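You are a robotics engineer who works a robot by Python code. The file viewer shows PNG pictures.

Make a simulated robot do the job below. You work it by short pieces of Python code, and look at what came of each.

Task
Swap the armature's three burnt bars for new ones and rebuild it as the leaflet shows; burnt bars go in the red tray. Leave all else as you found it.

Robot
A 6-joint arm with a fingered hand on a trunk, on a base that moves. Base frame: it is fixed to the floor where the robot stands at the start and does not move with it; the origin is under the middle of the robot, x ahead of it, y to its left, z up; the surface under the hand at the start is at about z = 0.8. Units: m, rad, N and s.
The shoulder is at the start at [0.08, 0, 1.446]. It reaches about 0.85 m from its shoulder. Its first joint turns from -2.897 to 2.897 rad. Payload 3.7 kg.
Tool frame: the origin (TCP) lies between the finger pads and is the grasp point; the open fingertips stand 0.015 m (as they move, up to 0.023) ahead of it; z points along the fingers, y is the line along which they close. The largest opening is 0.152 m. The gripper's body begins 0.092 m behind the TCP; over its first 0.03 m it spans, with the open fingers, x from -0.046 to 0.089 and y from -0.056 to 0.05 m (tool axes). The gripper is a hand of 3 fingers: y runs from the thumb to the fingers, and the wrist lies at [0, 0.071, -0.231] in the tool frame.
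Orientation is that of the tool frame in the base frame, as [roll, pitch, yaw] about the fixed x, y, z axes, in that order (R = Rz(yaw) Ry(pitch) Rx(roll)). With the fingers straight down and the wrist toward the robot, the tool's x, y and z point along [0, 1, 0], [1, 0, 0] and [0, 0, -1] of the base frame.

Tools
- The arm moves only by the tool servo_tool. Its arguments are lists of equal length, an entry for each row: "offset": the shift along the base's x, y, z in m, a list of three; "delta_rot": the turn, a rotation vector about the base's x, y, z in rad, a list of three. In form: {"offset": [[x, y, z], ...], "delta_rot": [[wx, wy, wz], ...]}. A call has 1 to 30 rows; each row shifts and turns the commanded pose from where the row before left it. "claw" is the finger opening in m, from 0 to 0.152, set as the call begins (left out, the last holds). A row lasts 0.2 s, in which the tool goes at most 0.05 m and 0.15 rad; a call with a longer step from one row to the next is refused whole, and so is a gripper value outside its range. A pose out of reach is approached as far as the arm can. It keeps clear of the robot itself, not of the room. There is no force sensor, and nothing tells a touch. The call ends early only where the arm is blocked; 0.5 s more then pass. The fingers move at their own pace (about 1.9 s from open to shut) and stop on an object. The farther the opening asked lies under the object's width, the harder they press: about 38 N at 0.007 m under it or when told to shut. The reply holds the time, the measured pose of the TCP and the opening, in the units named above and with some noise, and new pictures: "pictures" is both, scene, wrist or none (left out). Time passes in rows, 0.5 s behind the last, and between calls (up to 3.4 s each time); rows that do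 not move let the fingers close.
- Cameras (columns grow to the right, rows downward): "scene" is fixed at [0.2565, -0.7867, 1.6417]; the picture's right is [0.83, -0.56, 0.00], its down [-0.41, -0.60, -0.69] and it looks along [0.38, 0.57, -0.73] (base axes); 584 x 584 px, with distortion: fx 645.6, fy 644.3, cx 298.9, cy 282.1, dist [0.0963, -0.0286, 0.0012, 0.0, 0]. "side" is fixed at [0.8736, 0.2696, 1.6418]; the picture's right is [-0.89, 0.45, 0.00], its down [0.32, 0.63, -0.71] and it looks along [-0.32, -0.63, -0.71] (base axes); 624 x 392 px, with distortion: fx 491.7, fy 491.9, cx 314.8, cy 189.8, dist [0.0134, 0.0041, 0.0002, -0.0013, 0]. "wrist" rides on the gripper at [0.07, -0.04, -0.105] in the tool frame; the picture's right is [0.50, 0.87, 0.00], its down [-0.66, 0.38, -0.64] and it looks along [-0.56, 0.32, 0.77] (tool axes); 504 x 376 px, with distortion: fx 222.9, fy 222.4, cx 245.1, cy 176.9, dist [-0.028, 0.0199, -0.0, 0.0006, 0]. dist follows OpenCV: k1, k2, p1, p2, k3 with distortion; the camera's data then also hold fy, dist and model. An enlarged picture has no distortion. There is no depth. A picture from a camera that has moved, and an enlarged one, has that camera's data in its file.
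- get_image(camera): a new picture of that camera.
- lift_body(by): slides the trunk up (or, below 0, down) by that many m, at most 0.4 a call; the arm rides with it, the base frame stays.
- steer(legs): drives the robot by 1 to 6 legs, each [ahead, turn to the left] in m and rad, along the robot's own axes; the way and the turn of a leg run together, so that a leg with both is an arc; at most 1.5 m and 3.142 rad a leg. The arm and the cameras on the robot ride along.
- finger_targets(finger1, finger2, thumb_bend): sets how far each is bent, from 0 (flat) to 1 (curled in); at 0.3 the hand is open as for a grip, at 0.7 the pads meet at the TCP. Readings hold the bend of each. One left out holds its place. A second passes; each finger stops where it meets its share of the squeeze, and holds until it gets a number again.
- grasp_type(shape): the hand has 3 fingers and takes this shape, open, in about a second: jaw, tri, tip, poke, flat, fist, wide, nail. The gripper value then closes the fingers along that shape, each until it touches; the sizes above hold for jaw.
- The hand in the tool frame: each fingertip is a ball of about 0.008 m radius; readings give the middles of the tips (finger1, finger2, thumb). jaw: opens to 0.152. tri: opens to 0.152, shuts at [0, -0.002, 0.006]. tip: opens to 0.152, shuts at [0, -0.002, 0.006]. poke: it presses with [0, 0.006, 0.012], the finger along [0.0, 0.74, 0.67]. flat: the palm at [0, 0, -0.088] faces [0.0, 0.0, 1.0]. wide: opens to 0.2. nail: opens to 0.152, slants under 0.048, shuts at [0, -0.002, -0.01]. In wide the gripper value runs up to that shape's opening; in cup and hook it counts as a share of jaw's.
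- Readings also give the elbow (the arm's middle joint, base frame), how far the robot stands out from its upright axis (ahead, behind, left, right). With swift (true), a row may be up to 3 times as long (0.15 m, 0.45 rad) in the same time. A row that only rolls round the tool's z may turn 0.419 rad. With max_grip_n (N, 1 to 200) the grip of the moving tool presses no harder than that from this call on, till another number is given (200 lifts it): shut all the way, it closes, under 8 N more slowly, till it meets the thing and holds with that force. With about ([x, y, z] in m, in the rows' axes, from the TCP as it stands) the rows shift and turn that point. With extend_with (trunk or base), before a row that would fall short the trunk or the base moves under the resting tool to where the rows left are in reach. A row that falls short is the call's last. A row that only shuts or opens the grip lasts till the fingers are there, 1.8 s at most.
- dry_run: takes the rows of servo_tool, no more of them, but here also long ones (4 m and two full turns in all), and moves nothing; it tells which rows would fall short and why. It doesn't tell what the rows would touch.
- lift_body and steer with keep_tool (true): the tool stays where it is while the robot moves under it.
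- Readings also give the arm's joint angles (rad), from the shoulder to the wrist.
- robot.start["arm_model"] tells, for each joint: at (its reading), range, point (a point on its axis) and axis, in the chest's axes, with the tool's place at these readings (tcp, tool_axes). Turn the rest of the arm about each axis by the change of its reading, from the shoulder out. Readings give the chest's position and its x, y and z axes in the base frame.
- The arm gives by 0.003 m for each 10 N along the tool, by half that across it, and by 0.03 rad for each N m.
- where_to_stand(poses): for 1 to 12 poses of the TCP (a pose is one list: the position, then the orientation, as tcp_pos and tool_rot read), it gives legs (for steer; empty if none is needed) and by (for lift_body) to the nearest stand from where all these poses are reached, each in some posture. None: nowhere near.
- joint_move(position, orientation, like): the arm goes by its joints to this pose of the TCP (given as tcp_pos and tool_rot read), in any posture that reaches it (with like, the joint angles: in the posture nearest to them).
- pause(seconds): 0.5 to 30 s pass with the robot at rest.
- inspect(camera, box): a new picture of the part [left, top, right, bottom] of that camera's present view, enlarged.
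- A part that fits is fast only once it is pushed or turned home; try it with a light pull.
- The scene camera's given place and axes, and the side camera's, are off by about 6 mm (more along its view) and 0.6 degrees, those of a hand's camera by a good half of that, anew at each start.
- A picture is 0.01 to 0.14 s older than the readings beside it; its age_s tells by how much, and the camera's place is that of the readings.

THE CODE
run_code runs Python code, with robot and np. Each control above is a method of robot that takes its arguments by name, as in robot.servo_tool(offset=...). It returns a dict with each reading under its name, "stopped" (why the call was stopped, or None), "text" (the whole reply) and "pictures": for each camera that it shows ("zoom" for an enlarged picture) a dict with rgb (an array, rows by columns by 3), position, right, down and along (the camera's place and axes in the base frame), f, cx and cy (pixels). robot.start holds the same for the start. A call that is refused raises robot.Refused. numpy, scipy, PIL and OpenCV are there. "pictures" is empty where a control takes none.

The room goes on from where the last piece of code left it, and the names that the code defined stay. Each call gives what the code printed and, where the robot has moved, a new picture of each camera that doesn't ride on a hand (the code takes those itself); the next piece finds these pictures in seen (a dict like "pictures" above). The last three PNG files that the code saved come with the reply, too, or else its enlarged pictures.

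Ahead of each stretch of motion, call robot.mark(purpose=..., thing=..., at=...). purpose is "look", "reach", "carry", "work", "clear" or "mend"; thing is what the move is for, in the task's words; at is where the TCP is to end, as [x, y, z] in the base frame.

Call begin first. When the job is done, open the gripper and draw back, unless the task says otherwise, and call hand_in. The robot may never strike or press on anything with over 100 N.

Request:
begin()

```text
The code runs in /workdir/runs/start0.
clock: 0.0
tcp_pos: [0.5391, -0.0104, 0.9229]
tool_rot: [-3.141, 0.0, 1.572]
opening: 0.1521
shape: jaw
bend: [0.3, 0.3, 0.3]
fingertips: [[0.0733, 0.0418, 0.0053], [-0.0732, 0.0424, 0.0059], [0.0001, -0.0837, 0.0064]]
joint angles: [0.019, 0.876, 0.0, 0.435, -0.014, -2.011, -0.021]
elbow: [0.3637, -0.0059, 1.254]
trunk travel left (down, up): [-0.806, 0.034]
robot x, y, heading: [-0.0015, -0.0007, 0.004]
stands out: [0.66, 0.268, 0.304, 0.304]
chest position: [-0.0002, -0.0003, 1.4454]
chest axes: [[1.0, 0.0, 0.0], [0.0, 1.0, 0.0], [0.0, 0.0, 1.0]]
at 0 s; pictures: scene, side
```

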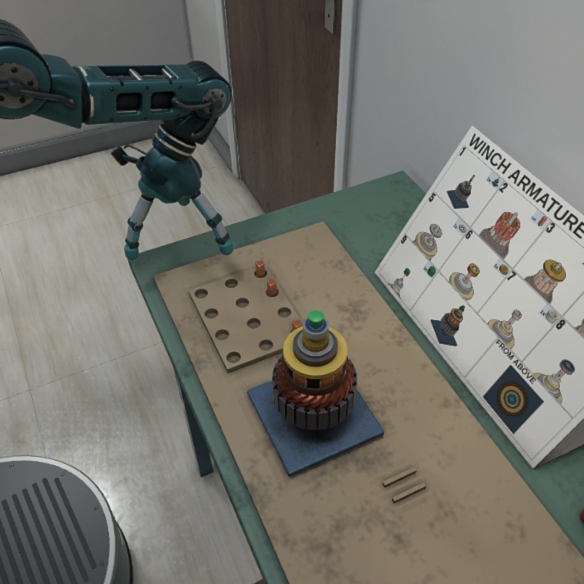

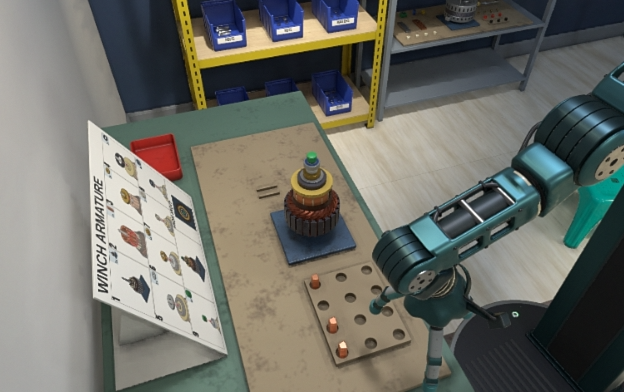

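```python
from PIL import Image
import json
print(robot.start.keys())
for k,v in robot.start.items():
    if k not in('pictures','text'): print(k,v)
def sv(p,name): Image.fromarray(p['rgb']).save(name)
r=robot.inspect(camera='scene',box=[370,120,584,334]); z=r['pictures']['zoom']; sv(z,'a.png'); print({k:v for k,v in z.items() if k!='rgb'}, z['rgb'].shape)
r=robot.inspect(camera='scene',box=[400,270,584,470]); z=r['pictures']['zoom']; sv(z,'b.png')
r=robot.inspect(camera='scene',box=[240,295,400,480]); z=r['pictures']['zoom']; sv(z,'c.png')
```

```text
dict_keys(['stopped', 'text', 'clock', 'tcp_pos', 'tool_rot', 'opening', 'shape', 'bend', 'fingertips', 'joint angles', 'elbow', 'trunk travel left (down, up)', 'robot x, y, heading', 'stands out', 'chest position', 'chest axes', 'pictures', 'arm_model'])
stopped None
clock 0.0
tcp_pos [0.5391, -0.0104, 0.9229]
tool_rot [-3.141, 0.0, 1.572]
opening 0.1521
shape jaw
bend [0.3, 0.3, 0.3]
fingertips [[0.0733, 0.0418, 0.0053], [-0.0732, 0.0424, 0.0059], [0.0001, -0.0837, 0.0064]]
joint angles [0.019, 0.876, 0.0, 0.435, -0.014, -2.011, -0.021]
elbow [0.3637, -0.0059, 1.254]
trunk travel left (down, up) [-0.806, 0.034]
robot x, y, heading [-0.0015, -0.0007, 0.004]
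stands out [0.66, 0.268, 0.304, 0.304]
chest position [-0.0002, -0.0003, 1.4454]
chest axes [[1.0, 0.0, 0.0], [0.0, 1.0, 0.0], [0.0, 0.0, 1.0]]
arm_model {'at': [0.01885, 0.87703, 0.0, 0.43511, -0.01344, -2.0101, -0.02025], 'range': [[-2.86234, 2.86234], [-1.15192, 2.16421], [0.0, 0.0], [0.03491, 2.56563], [-2.86234, 2.86234], [-2.00713, 0.95993], [-3.00197, 3.00197]], 'point': [[0.0799, 0.0, 0.0983], [0.0799, 0.0, 0.0001], [0.1586, -0.0015, -0.0654], [0.3647, -0.0054, -0.1912], [0.4367, -0.0067, -0.2465], [0.6087, -0.01, -0.2921], [0.5637, -0.01, -0.3457]], 'axis': [[0.0, 0.0, -1.0], [-0.0189, -0.9998, 0.0], [0.0, 0.0, 0.0], [-0.0189, -0.9998, 0.0], [0.9665, -0.0183, -0.2558], [-0.0155, -0.9998, 0.013], [-0.6427, 0.0, -0.7661]], 'slides': [False, False, False, False, False, False, False], 'tcp': [0.538, -0.01, -0.5226], 'tool_axes': [[0.0, 1.0, 0.0], [1.0, 0.0, 0.0001], [0.0001, 0.0, -1.0]]}
{'position': array([ 0.2565, -0.7867,  1.6417]), 'right': array([ 0.8296, -0.5583,  0.    ]), 'down': array([-0.4051, -0.6019, -0.6882]), 'along': array([ 0.3842,  0.5709, -0.7256]), 'f': 1767.2, 'cx': -188.3, 'cy': 441.9, 'age_s': 0.124} (584, 584, 3)
at 0 s; pictures: a.png, b.png, c.png
```

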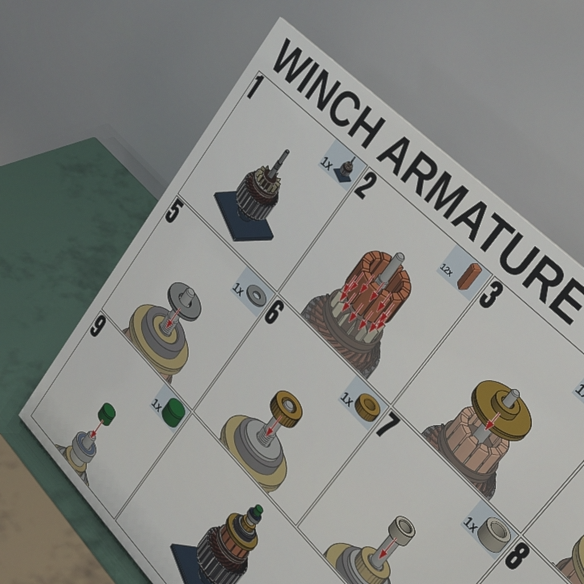

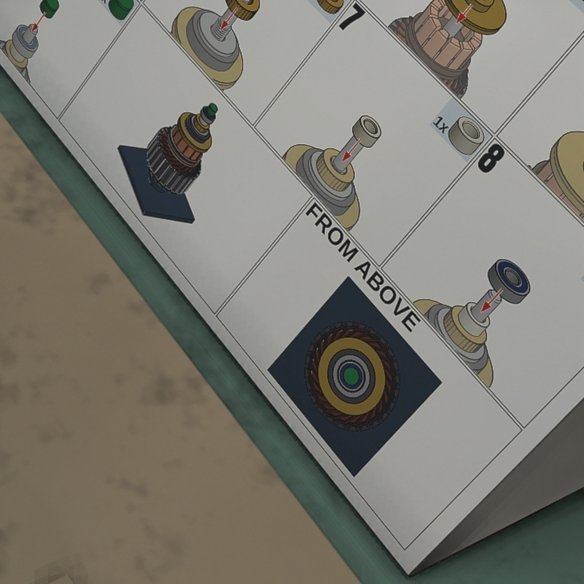

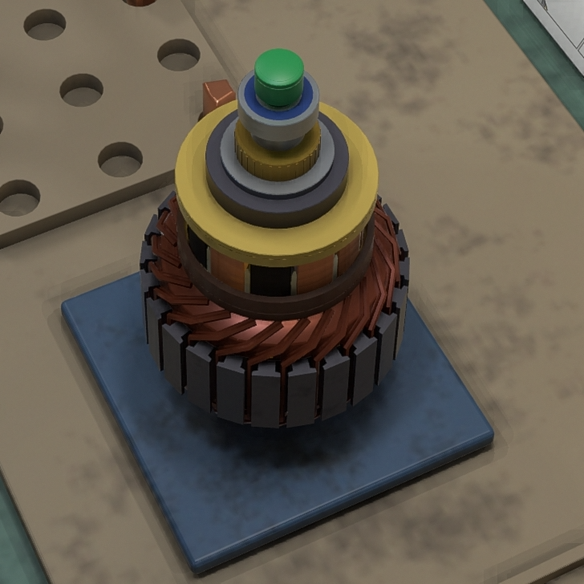

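```python
r=robot.inspect(camera='side',box=[80,115,240,365]); z=r['pictures']['zoom']; sv(z,'a.png'); print(z['rgb'].shape)
r=robot.inspect(camera='side',box=[260,140,370,270]); z=r['pictures']['zoom']; sv(z,'b.png')
r=robot.inspect(camera='side',box=[295,255,425,370]); z=r['pictures']['zoom']; sv(z,'c.png')
```

```text
(388, 624, 3)
at 0 s; pictures: a.png, b.png, c.png
```

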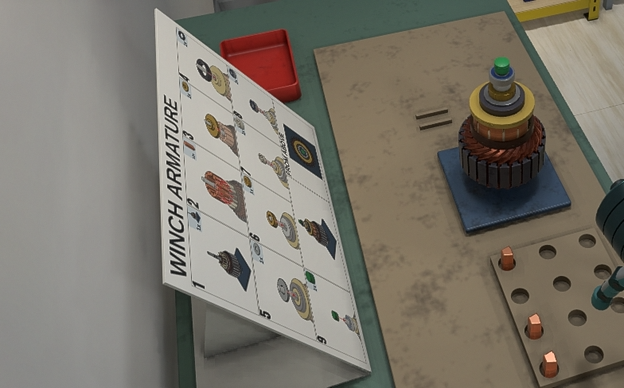

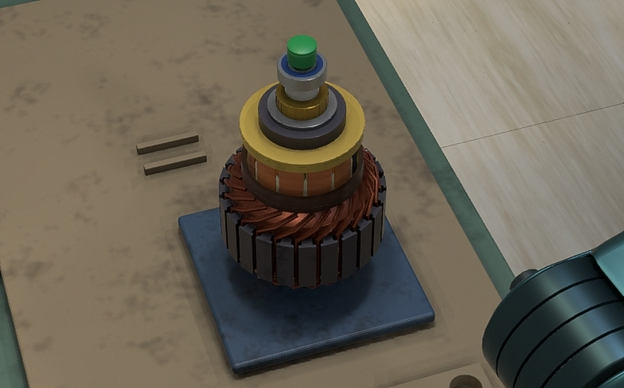

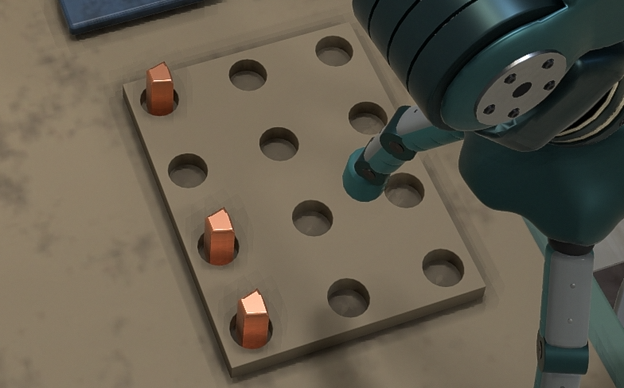

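```python
r=robot.get_image(camera='wrist'); z=r['pictures']['wrist']; sv(z,'a.png'); print({k:v for k,v in z.items() if k!='rgb'}, z['rgb'].shape)
r=robot.inspect(camera='scene',box=[180,245,320,385]); z=r['pictures']['zoom']; sv(z,'b.png')
r=robot.inspect(camera='scene',box=[355,435,455,535]); z=r['pictures']['zoom']; sv(z,'c.png')
```

```text
{'position': array([0.4979, 0.0606, 1.0295]), 'right': array([8.662e-01, 4.997e-01, 7.000e-04]), 'down': array([ 0.3823, -0.6636,  0.643 ]), 'along': array([ 0.3218, -0.5567, -0.7658]), 'f': 222.9, 'cx': 245.1, 'cy': 176.9, 'fy': 222.4, 'dist': array([-0.028 ,  0.0199, -0.    ,  0.0006,  0.    ]), 'model': 'radial', 'age_s': 0.045} (376, 504, 3)
at 0 s; pictures: a.png, b.png, c.png
```

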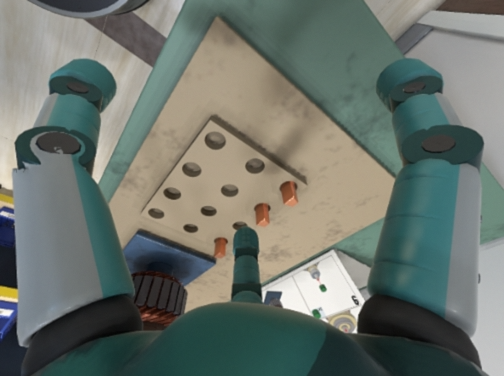

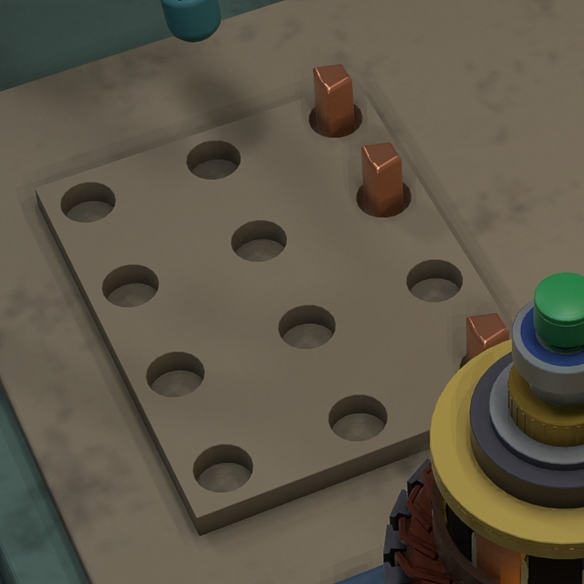

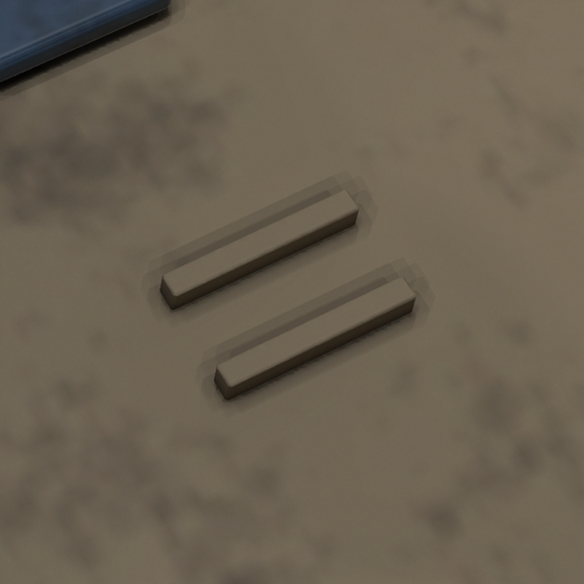

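```python
def zoom(cam,box,name=None):
    r=robot.inspect(camera=cam,box=box); z=r['pictures']['zoom']
    if name: sv(z,name)
    return z
zoom('scene',[435,160,535,260],'a.png')
zoom('scene',[484,210,584,310],'b.png')
zoom('scene',[390,210,490,310],'c.png')
```

```text
at 0 s; pictures: a.png, b.png, c.png
```

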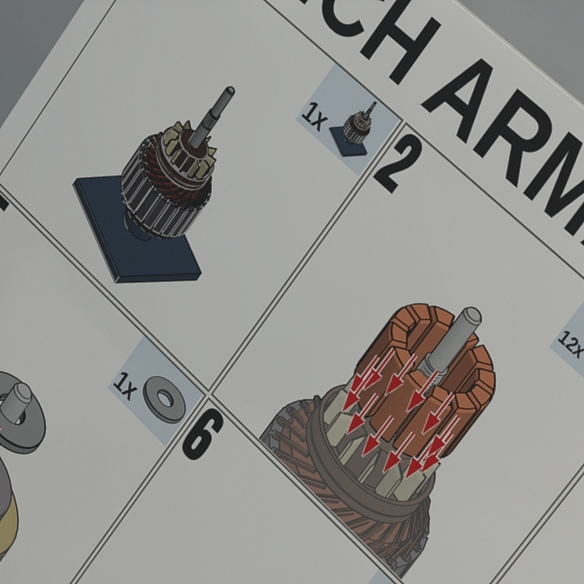

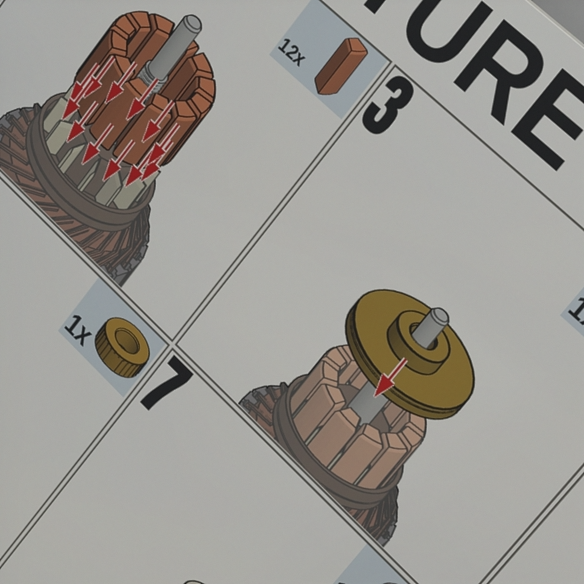

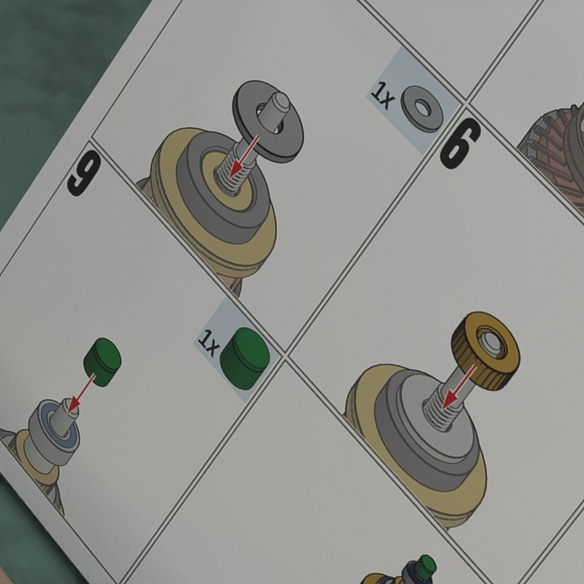

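```python
zoom('scene',[484,300,584,400],'a.png')
zoom('side',[90,130,190,200],'b.png')
zoom('scene',[270,300,365,395],'c.png')
```

```text
at 0 s; pictures: a.png, b.png, c.png
```

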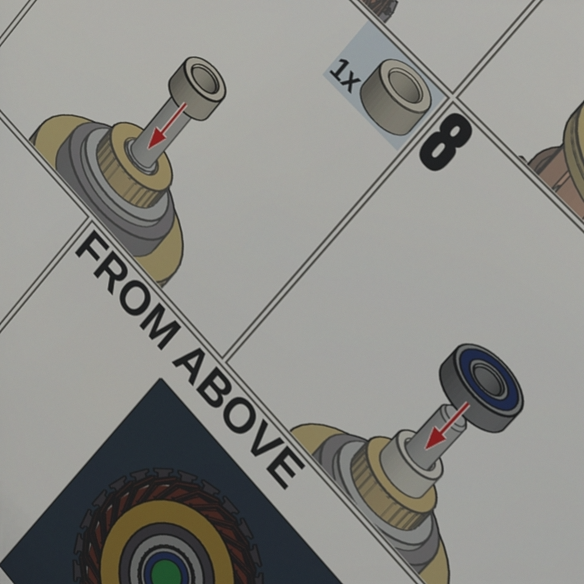

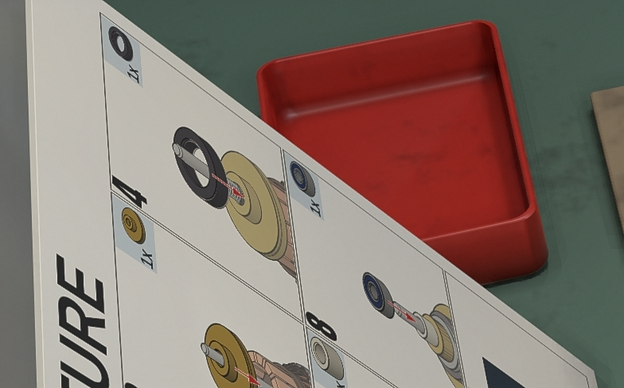

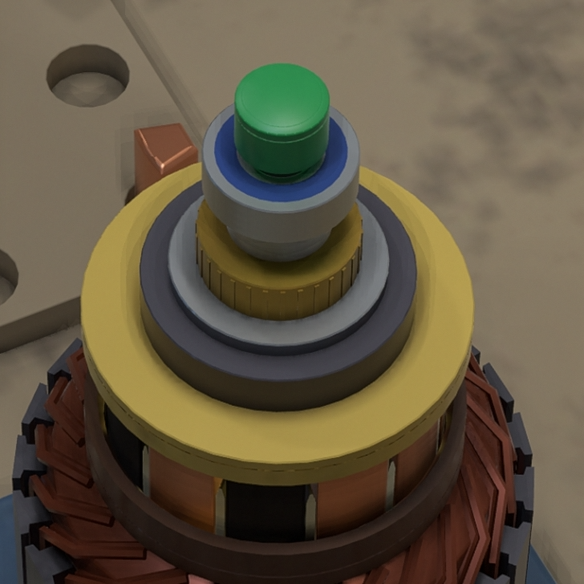

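```python
import cv2
from scipy.spatial.transform import Rotation as Rot
from scipy.optimize import least_squares
for c in ('scene','side'):
    print({k:v for k,v in robot.start['pictures'][c].items() if k!='rgb'})
def up(p,name,s=2,crop=None):
    im=Image.fromarray(p['rgb'])
    if crop: im=im.crop(crop)
    im=im.resize((int(im.width*s),int(im.height*s)),Image.LANCZOS); im.save(name)
zs=zoom('side',[262,146,366,212]); up(zs,'a.png',2); print({k:v for k,v in zs.items() if k!='rgb'})
zc=zoom('scene',[267,303,365,401]); up(zc,'b.png',2); print({k:v for k,v in zc.items() if k!='rgb'})
z6=zoom('scene',[440,245,500,305]); up(z6,'c.png',1.5)
```

```text
{'position': array([ 0.2565, -0.7867,  1.6417]), 'right': array([ 0.8296, -0.5583,  0.    ]), 'down': array([-0.4051, -0.6019, -0.6882]), 'along': array([ 0.3842,  0.5709, -0.7256]), 'f': 645.6, 'cx': 298.9, 'cy': 282.1, 'fy': 644.3, 'dist': array([ 0.0963, -0.0286,  0.0012,  0.    ,  0.    ]), 'model': 'radial', 'age_s': 0.124}
{'position': array([0.8736, 0.2696, 1.6418]), 'right': array([-0.8939,  0.4483,  0.    ]), 'down': array([ 0.3162,  0.6304, -0.709 ]), 'along': array([-0.3178, -0.6337, -0.7052]), 'f': 491.7, 'cx': 314.8, 'cy': 189.8, 'fy': 491.9, 'dist': array([ 0.0134,  0.0041,  0.0002, -0.0013,  0.    ]), 'model': 'radial', 'age_s': 0.077}
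{'position': array([0.8736, 0.2696, 1.6418]), 'right': array([-0.8939,  0.4483,  0.    ]), 'down': array([ 0.3162,  0.6304, -0.709 ]), 'along': array([-0.3178, -0.6337, -0.7052]), 'f': 2895.9, 'cx': 316.5, 'cy': 257.9, 'age_s': 0.077}
{'position': array([ 0.2565, -0.7867,  1.6417]), 'right': array([ 0.8296, -0.5583,  0.    ]), 'down': array([-0.4051, -0.6019, -0.6882]), 'along': array([ 0.3842,  0.5709, -0.7256]), 'f': 3849.3, 'cx': 190.0, 'cy': -124.2, 'age_s': 0.124}
at 0 s; pictures: a.png, b.png, c.png
```

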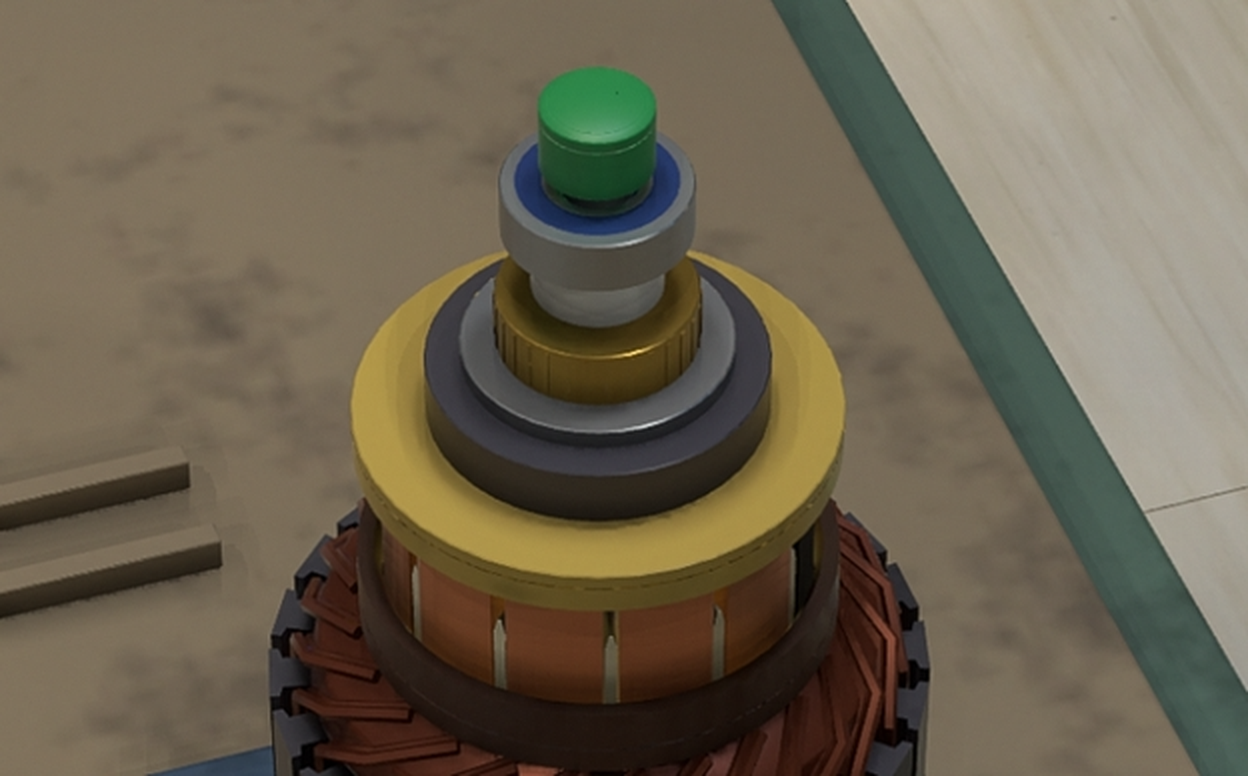

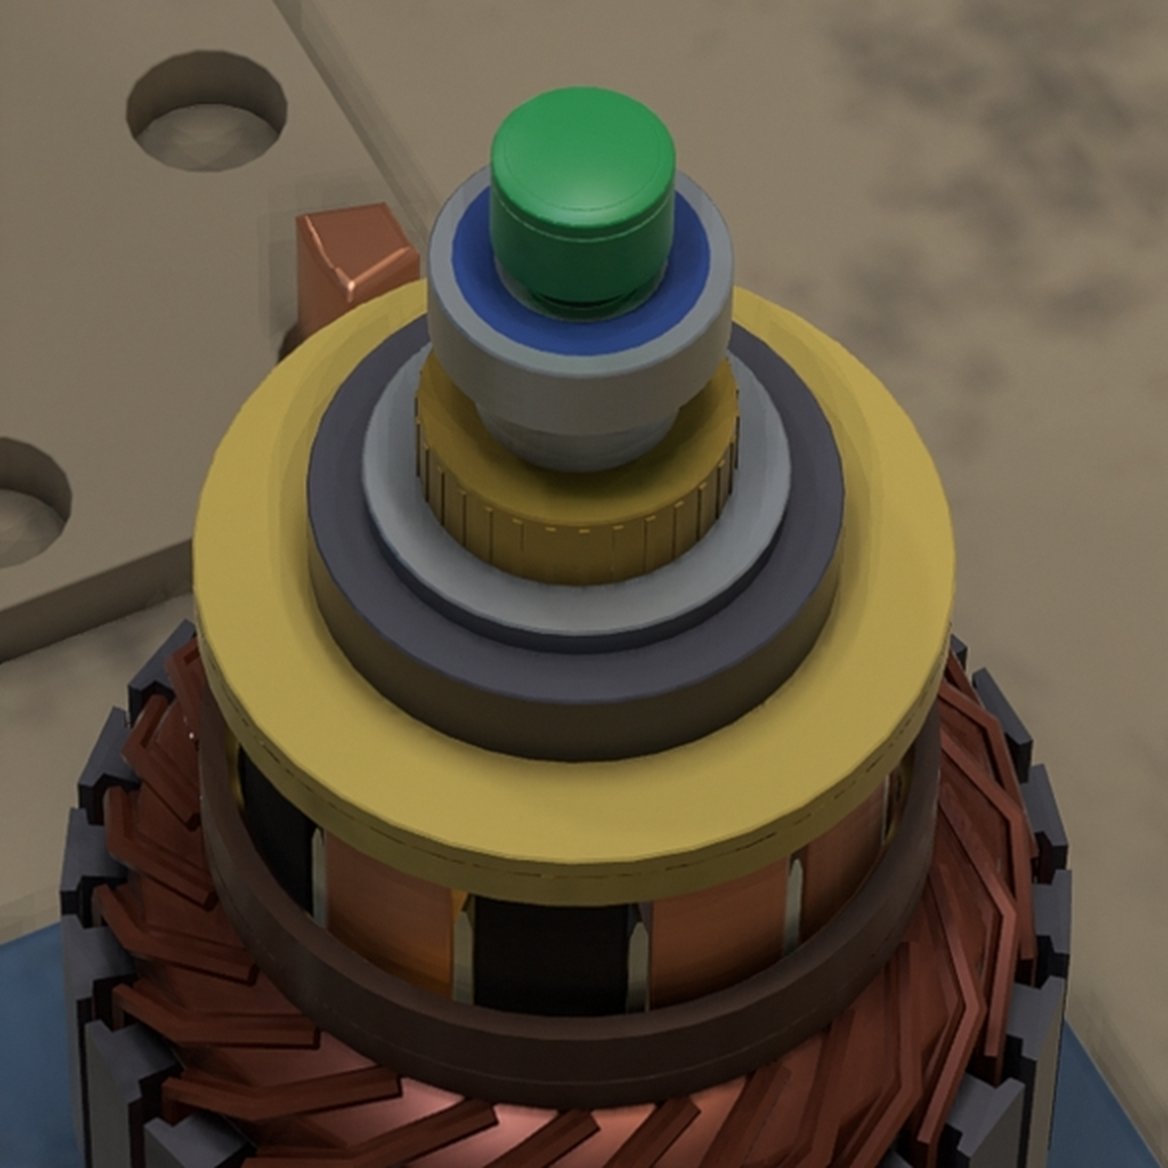

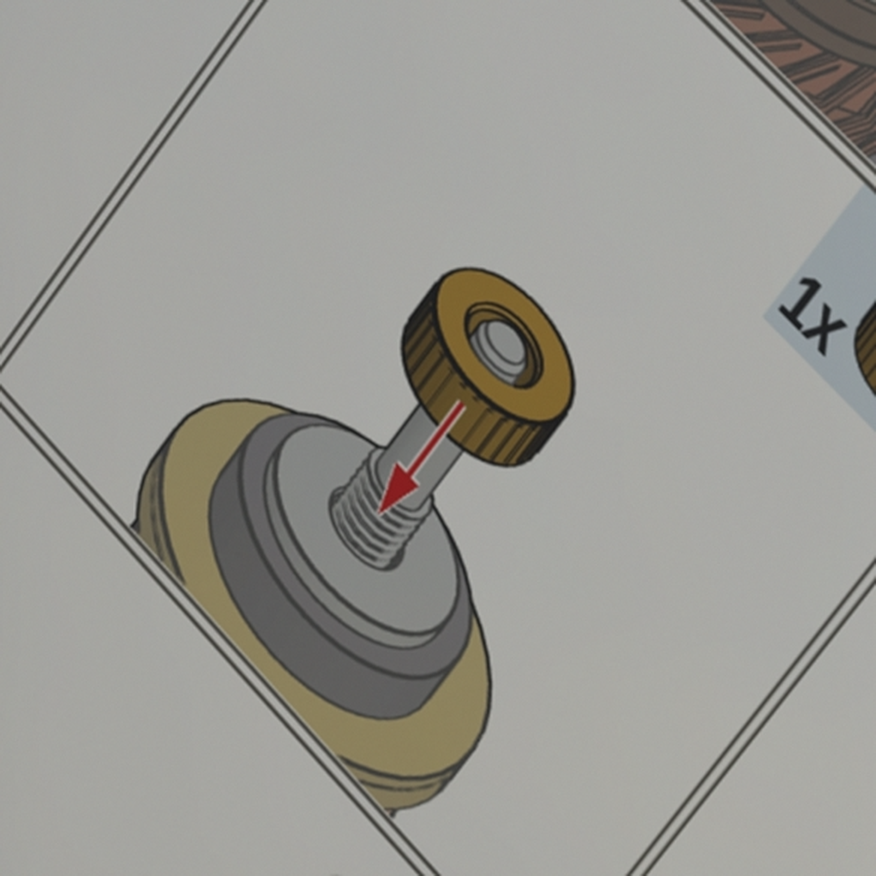

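```python
CORR={'scene':np.zeros(6),'side':np.zeros(6),'wrist':np.zeros(6)}
def campose(p,cam,corr=None):
    c=(CORR if corr is None else corr)[cam]
    R=np.stack([p['right'],p['down'],p['along']],1)
    u,s,vt=np.linalg.svd(R); R=u@vt
    # correction in camera axes
    return np.array(p['position'])+R@c[:3], R@Rot.from_rotvec(c[3:]).as_matrix()
def proj(p,cam,X,corr=None):
    C,R=campose(p,cam,corr); X=np.atleast_2d(X)
    q=(X-C)@R; x=q[:,0]/q[:,2]; y=q[:,1]/q[:,2]
    if 'dist' in p:
        k1,k2,p1,p2,k3=p['dist']; r2=x*x+y*y; g=1+k1*r2+k2*r2**2+k3*r2**3
        x,y=x*g+2*p1*x*y+p2*(r2+2*x*x), y*g+p1*(r2+2*y*y)+2*p2*x*y
    return np.stack([p['f']*x+p['cx'],p.get('fy',p['f'])*y+p['cy']],1)
def ray(p,cam,uv,corr=None):
    C,R=campose(p,cam,corr)
    uv=np.atleast_2d(np.array(uv,float))
    if 'dist' in p:
        K=np.array([[p['f'],0,p['cx']],[0,p['fy'],p['cy']],[0,0,1]])
        xy=cv2.undistortPoints(uv.reshape(-1,1,2),K,np.array(p['dist'])).reshape(-1,2)
    else: xy=(uv-[p['cx'],p['cy']])/p['f']
    d=np.c_[xy,np.ones(len(xy))]@R.T
    return C,d/np.linalg.norm(d,axis=1,keepdims=True)
def onz(p,cam,uv,z):
    C,d=ray(p,cam,uv); return C+d*((z-C[2])/d[:,2:3])
def tri(obs):
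    A=np.zeros((3,3));b=np.zeros(3);L=[]
    for p,cam,uv in obs:
        C,d=ray(p,cam,uv); d=d[0]; M=np.eye(3)-np.outer(d,d); A+=M;b+=M@C;L.append((M,C))
    X=np.linalg.solve(A,b); return X,[np.linalg.norm(M@(X-C)) for M,C in L]
np.set_printoptions(precision=4,suppress=True,linewidth=160)
S0=robot.start['pictures']['scene']; D0=robot.start['pictures']['side']
print('cap',tri([(zs,'side',(597/2,108/2)),(zc,'scene',(583/2,156/2))]))
for n,a,b in [('blue1',(291,474),(343,202)),('blue2',(383,433),(271,213)),('blue3',(248,391),(355,246)),('rack a',(228,368),(378,258)),('rackb',(189,290),(411,341)),('mat',(326,221),(0,0)),('hole',(233,356),(366,269)),('hole',(201,292),(398,334)),('hole',(231,283),(371,343))]:
    print(n,tri([(S0,'scene',a),(D0,'side',b)]))
print(onz(D0,'side',[(131,141),(171,134),(181,177),(192,146),(311,122)],0.80))
print(onz(S0,'scene',[(326,221),(155,274),(400,477),(409,492),(533,468),(375,275)],0.80))
```

```text
cap (array([ 0.5633, -0.3656,  1.0314]), [np.float64(0.0016534462537355881), np.float64(0.0016534462537357)])
blue1 (array([ 0.4712, -0.4203,  0.8101]), [np.float64(0.015618628404162362), np.float64(0.015618628404162449)])
blue2 (array([ 0.6253, -0.4514,  0.8161]), [np.float64(0.0017687398047481952), np.float64(0.0017687398047482059)])
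blue3 (array([ 0.5018, -0.2823,  0.816 ]), [np.float64(0.0009823092227776245), np.float64(0.0009823092227775805)])
rack a (array([ 0.4876, -0.2305,  0.8267]), [np.float64(0.009506555307282484), np.float64(0.009506555307282399)])
rackb (array([ 0.5224, -0.0462,  0.8178]), [np.float64(0.002202892302039062), np.float64(0.0022028923020390727)])
mat (array([ 0.7637, -0.3792,  1.2826]), [np.float64(0.2140086100227416), np.float64(0.2140086100227412)])
hole (array([ 0.5141, -0.2166,  0.822 ]), [np.float64(0.0008022410406769174), np.float64(0.0008022410406769638)])
hole (array([ 0.5367, -0.0663,  0.822 ]), [np.float64(0.0012763334755073132), np.float64(0.0012763334755071856)])
hole (array([ 0.59  , -0.0744,  0.8201]), [np.float64(0.002154831538483512), np.float64(0.0021548315384834794)])
[[ 0.8522 -0.8744  0.8   ]
 [ 0.7485 -0.8563  0.8   ]
 [ 0.7715 -0.6765  0.8   ]
 [ 0.7122 -0.7811  0.8   ]
 [ 0.3824 -0.7337  0.8   ]]
[[ 0.8395 -0.0161  0.8   ]
 [ 0.4975  0.0379  0.8   ]
 [ 0.6104 -0.5115  0.8   ]
 [ 0.6065 -0.5347  0.8   ]
 [ 0.7731 -0.6019  0.8   ]
 [ 0.8267 -0.1867  0.8   ]]
at 0 s; pictures: none, as the robot has not moved
```

```python
W0=robot.get_image(camera='wrist')['pictures']['wrist']
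zr_w=zoom('wrist',[135,105,315,265]); up(zr_w,'a.png',2); print({k:v for k,v in zr_w.items() if k!='rgb'})
zr_s=zoom('scene',[185,250,310,375]); 
zr_d=zoom('side',[290,255,470,368]); 
zf_s=zoom('scene',[115,160,245,290]); up(zf_s,'b.png',2)
zf_d=zoom('side',[345,275,480,392]); up(zf_d,'c.png',2)
```

```text
{'position': array([0.4979, 0.0606, 1.0295]), 'right': array([0.8662, 0.4997, 0.0007]), 'down': array([ 0.3823, -0.6636,  0.643 ]), 'along': array([ 0.3218, -0.5567, -0.7658]), 'f': 519.0, 'cx': 299.5, 'cy': 169.0, 'age_s': 0.045}
at 0 s; pictures: a.png, b.png, c.png
```

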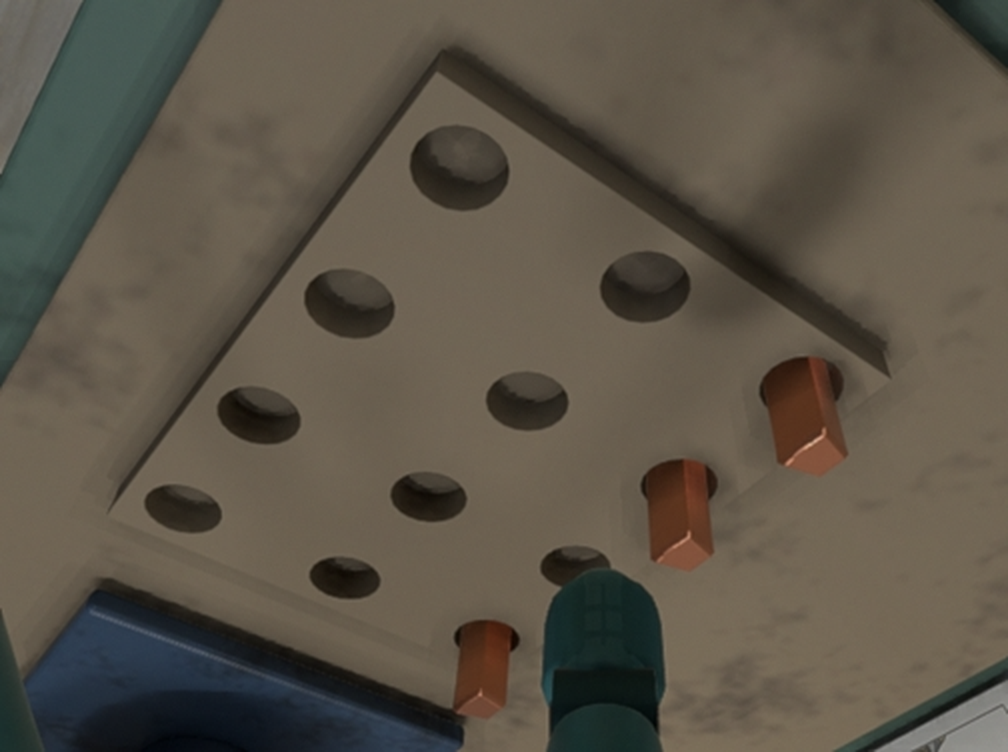

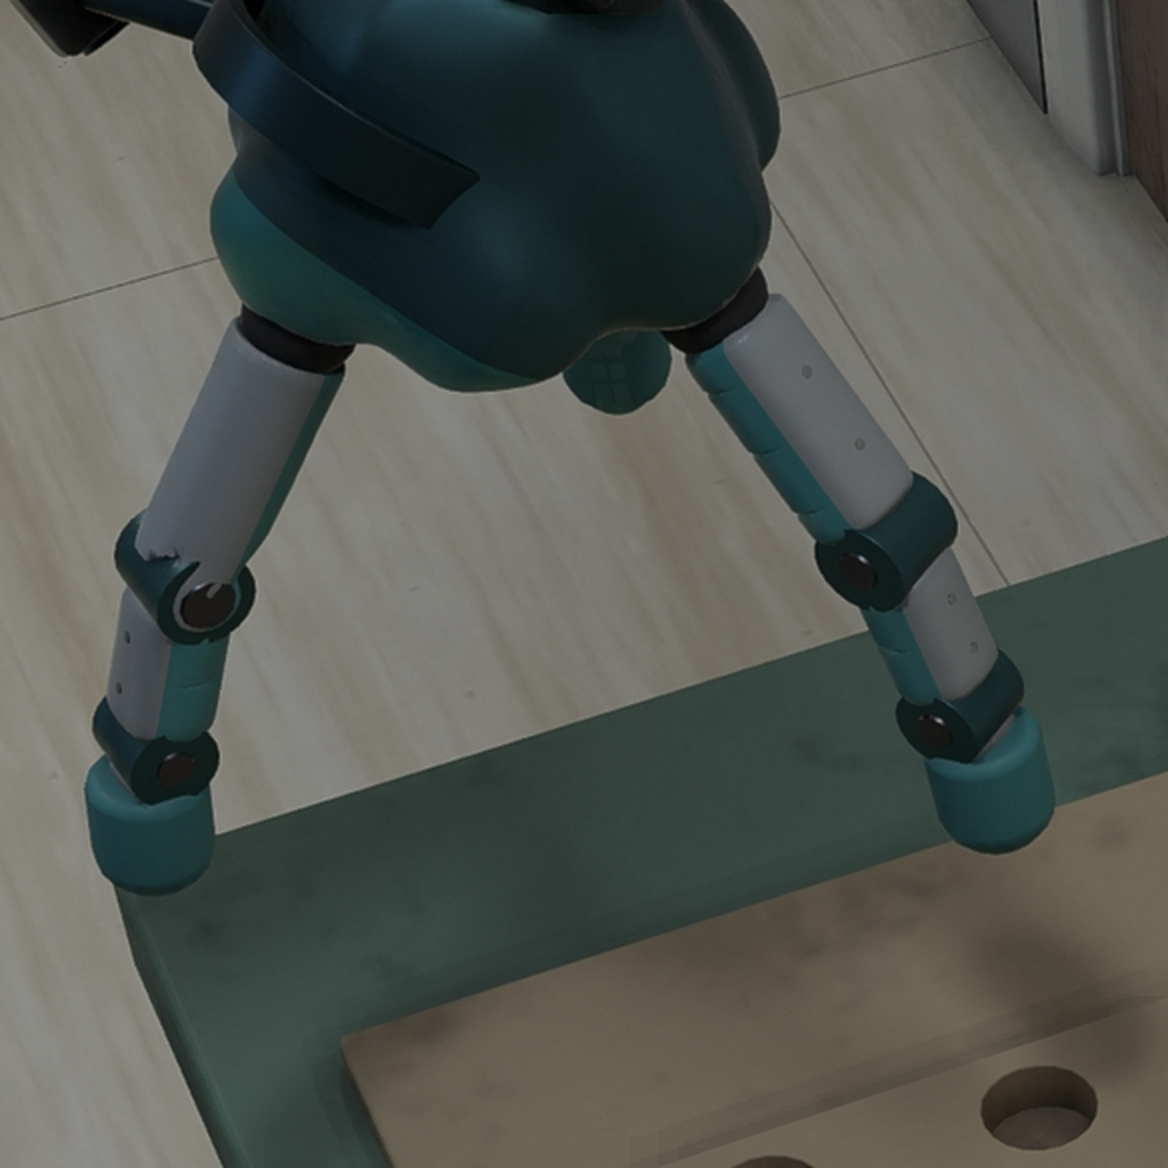

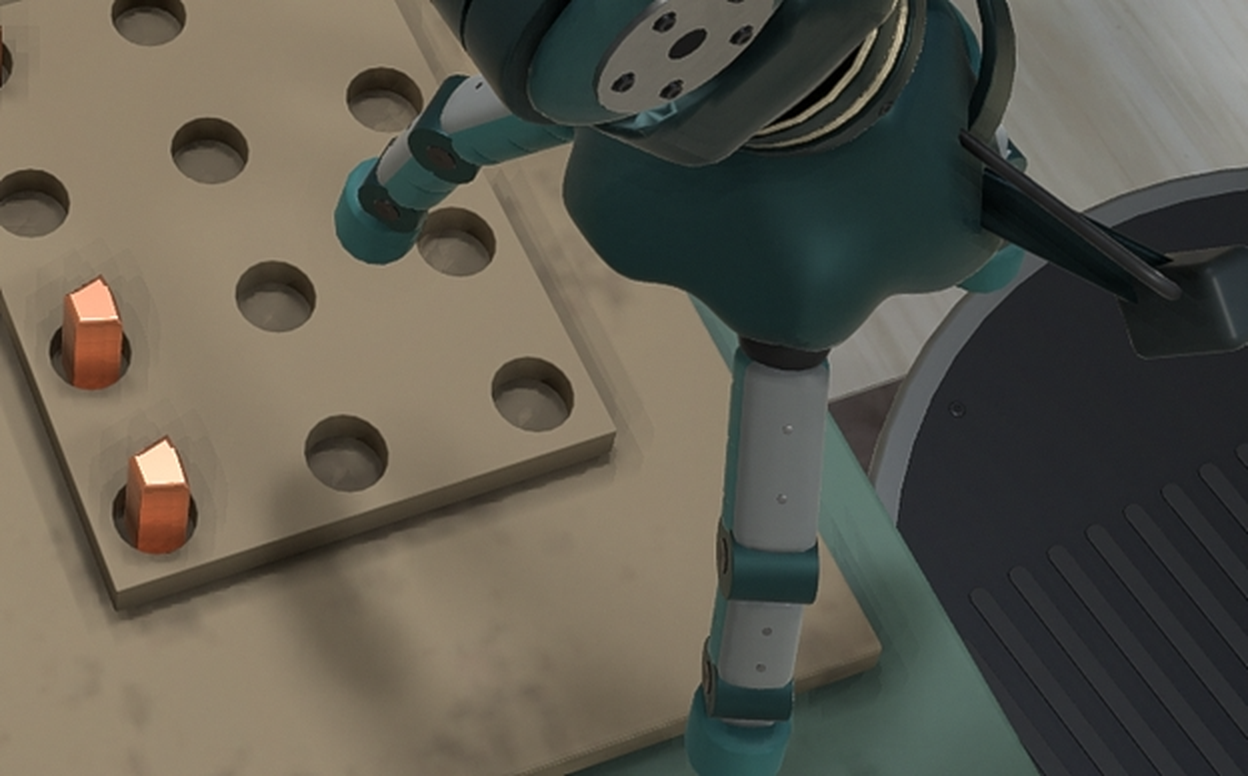

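```python
from scipy.ndimage import map_coordinates, gaussian_filter
def circ(c,r,ang): return np.stack([c[0]+r*np.cos(ang),c[1]+r*np.sin(ang),np.full(len(ang),c[2])],1)
def edges(p,uv,nrm,w=4,sig=0.8,minc=3):
    img=p.setdefault('_f%g'%sig,gaussian_filter(p['rgb'].astype(float),(sig,sig,0)))
    s=np.arange(-w,w+.01,0.25)
    P=uv[:,None,:]+nrm[:,None,:]*s[None,:,None]
    V=np.stack([map_coordinates(img[...,k],[P[...,1],P[...,0]],order=3,mode='nearest') for k in range(3)],-1)
    G=np.linalg.norm(np.gradient(V,0.25,axis=1),axis=2)
    i=G.argmax(1); g=G.max(1); ok=(i>0)&(i<len(s)-1)&(g>minc)
    H,Wd=img.shape[:2]; ok&=(uv[:,0]>3)&(uv[:,0]<Wd-4)&(uv[:,1]>3)&(uv[:,1]<H-4)
    i=np.clip(i,1,len(s)-2); n=np.arange(len(i)); a,b,c=G[n,i-1],G[n,i],G[n,i+1]
    d=s[i]+0.25*0.5*(a-c)/(a-2*b+c-1e-9)
    return uv+nrm*d[:,None],ok
def circ_edges(p,cam,c,r,ang,w=4,**k):
    uv=proj(p,cam,circ(c,r,ang)); t=proj(p,cam,circ(c,r,ang+1e-3))-uv
    n=np.stack([t[:,1],-t[:,0]],1); n/=np.linalg.norm(n,axis=1,keepdims=True)
    e,ok=edges(p,uv,n,w,**k); return e[ok],n[ok],ang[ok]
def fitcirc(p,cam,c,r,ang=np.linspace(0,2*np.pi,60,endpoint=False),ws=(8,4,2),fixr=False):
    c=np.array(c,float)
    for w in ws:
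        e,n,a=circ_edges(p,cam,c,r,ang,w)
        def f(x): return ((proj(p,cam,circ([x[0],x[1],c[2]],r if fixr else x[2],a))-e)*n).sum(1)
        s=least_squares(f,[c[0],c[1],r],loss='cauchy',f_scale=0.5,x_scale=1e-3); c[:2]=s.x[:2]; r=r if fixr else s.x[2]
    return c,r,np.median(abs(s.fun)),len(a)
def draw(p,cam,curves,name,s=2,pts=None,crop=None):
    im=cv2.resize(p['rgb'],None,fx=s,fy=s,interpolation=cv2.INTER_CUBIC)
    for X in curves:
        uv=(proj(p,cam,X)+0.5)*s-0.5
        for q in uv: cv2.circle(im,(int(round(q[0])),int(round(q[1]))),1,(255,0,255),-1)
    if pts is not None:
        for q in (proj(p,cam,pts)+0.5)*s-0.5: cv2.drawMarker(im,(int(round(q[0])),int(round(q[1]))),(255,255,0),cv2.MARKER_CROSS,14,1)
    if crop: im=im[int(crop[1]*s):int(crop[3]*s),int(crop[0]*s):int(crop[2]*s)]
    Image.fromarray(im).save(name)
# hole grid
h00=np.array([0.5367,-0.0663,0.822]); ex=np.array([0.0533,-0.0081,0]); ey=np.array([-0.0226,-0.1503,0])/3
holes={(i,j):h00+i*ex+j*ey for i in range(3) for j in range(4)}
A=np.linspace(0,2*np.pi,40,endpoint=False)
draw(zr_s,'scene',[circ(c,0.011,A) for c in holes.values()],'a.png',1.5)
draw(zr_d,'side',[circ(c,0.011,A) for c in holes.values()],'b.png',2)
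draw(zr_w,'wrist',[circ(c,0.011,A) for c in holes.values()],'c.png',2)
```

```text
at 0 s; pictures: a.png, b.png, c.png
```

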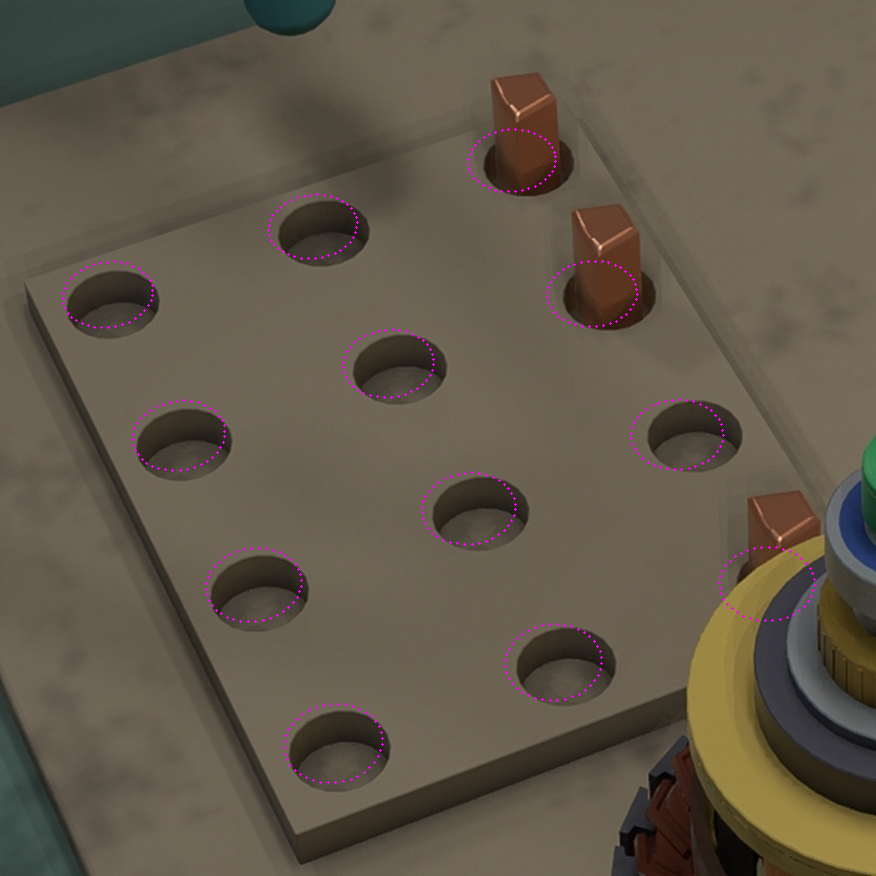

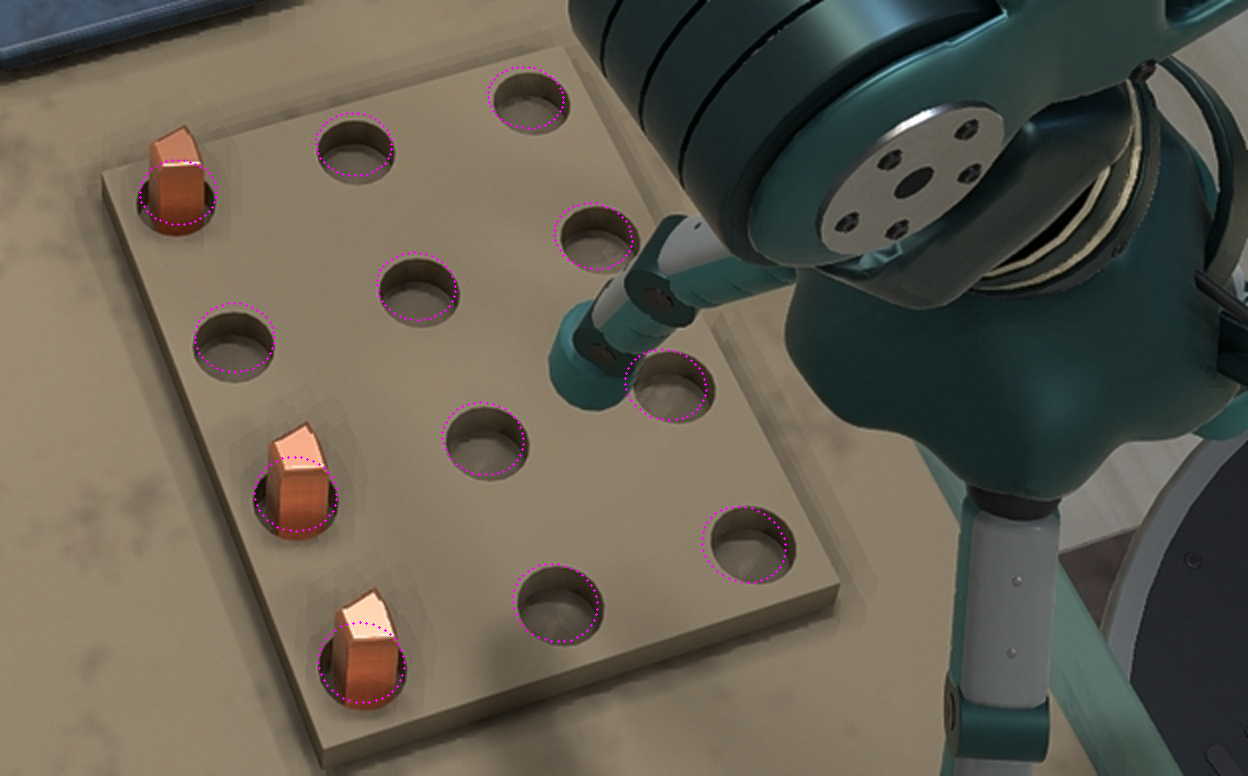

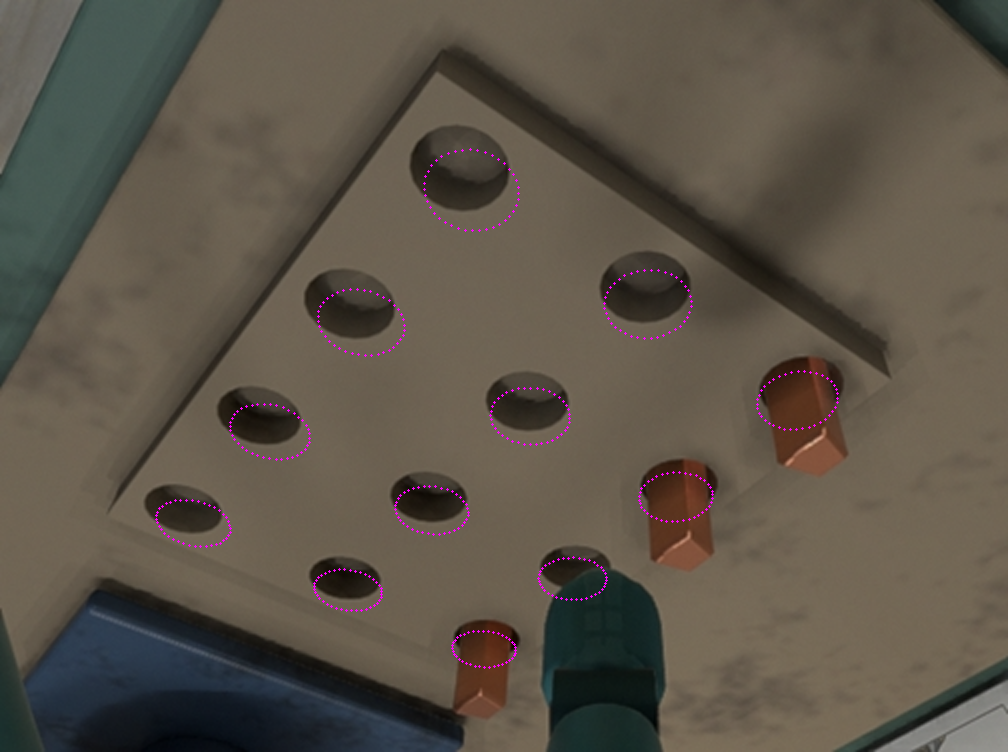

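```python
man={'scene':{(0,0):(112,304),(1,0):(324,232),(0,1):(184,444),(1,1):(400,369),(0,2):(259,592),(1,2):(481,513),(2,2):(695,436),(0,3):(339,750),(1,3):(566,666)},
'side':{(0,0):(753,544),(1,0):(561,605),(0,1):(674,386),(1,1):(487,443),(0,2):(600,238),(1,2):(419,292),(2,2):(234,346),(0,3):(531,102),(1,3):(356,152)},
'wrist':{(0,0):(460,167),(1,0):(645,286),(0,1):(350,303),(1,1):(527,401),(0,2):(259,415),(1,2):(429,496),(0,3):(183,508),(1,3):(345,577)}}
pics={'scene':(zr_s,1.5),'side':(zr_d,2),'wrist':(zr_w,2)}
HE=[]
for cam,(p,s) in pics.items():
    cur=[]
    for k,uv in man[cam].items():
        c=onz(p,cam,np.array(uv)/s,0.821)[0]
        c,r,m,n=fitcirc(p,cam,c,0.0112,ws=(3,2,1.5))
        print(cam,k,c,round(r,5),round(m,2),n)
        e,nn,a=circ_edges(p,cam,c,r,np.linspace(0,2*np.pi,48,endpoint=False),1.5)
        HE.append((p,cam,k,e,nn,a))
```

```text
scene (0, 0) [ 0.5365 -0.0691  0.821 ] 0.0113 0.07 60
scene (1, 0) [ 0.5915 -0.0771  0.821 ] 0.0113 0.07 60
scene (0, 1) [ 0.5292 -0.1189  0.821 ] 0.01132 0.07 60
scene (1, 1) [ 0.5842 -0.127   0.821 ] 0.01132 0.06 60
scene (0, 2) [ 0.5218 -0.1688  0.821 ] 0.01133 0.07 60
scene (1, 2) [ 0.5768 -0.1769  0.821 ] 0.01131 0.1 60
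scene (2, 2) [ 0.6319 -0.1849  0.821 ] 0.01132 0.08 60
scene (0, 3) [ 0.5145 -0.2187  0.821 ] 0.01133 0.09 60
scene (1, 3) [ 0.5695 -0.2268  0.821 ] 0.01131 0.11 60
side (0, 0) [ 0.5341 -0.0654  0.821 ] 0.01127 0.06 60
side (1, 0) [ 0.5889 -0.0733  0.821 ] 0.01127 0.06 60
side (0, 1) [ 0.5272 -0.1152  0.821 ] 0.01127 0.04 58
side (1, 1) [ 0.5819 -0.1231  0.821 ] 0.01128 0.05 60
side (0, 2) [ 0.5202 -0.1648  0.821 ] 0.01132 0.09 58
side (1, 2) [ 0.5749 -0.1728  0.821 ] 0.01129 0.06 60
side (2, 2) [ 0.6297 -0.1807  0.821 ] 0.01127 0.05 60
side (0, 3) [ 0.5132 -0.2145  0.821 ] 0.01125 0.04 60
side (1, 3) [ 0.5679 -0.2225  0.821 ] 0.01127 0.05 60
wrist (0, 0) [ 0.5319 -0.0628  0.821 ] 0.01134 0.08 60
wrist (1, 0) [ 0.587  -0.0707  0.821 ] 0.01129 0.07 60
wrist (0, 1) [ 0.5245 -0.1129  0.821 ] 0.01132 0.08 60
wrist (1, 1) [ 0.5795 -0.1207  0.821 ] 0.01127 0.07 60
wrist (0, 2) [ 0.517 -0.163  0.821] 0.0113 0.06 60
wrist (1, 2) [ 0.572  -0.1706  0.821 ] 0.01126 0.06 60
wrist (0, 3) [ 0.5096 -0.2128  0.821 ] 0.01124 0.08 60
wrist (1, 3) [ 0.5645 -0.2204  0.821 ] 0.01119 0.08 60
at 0 s; pictures: none, as the robot has not moved
```

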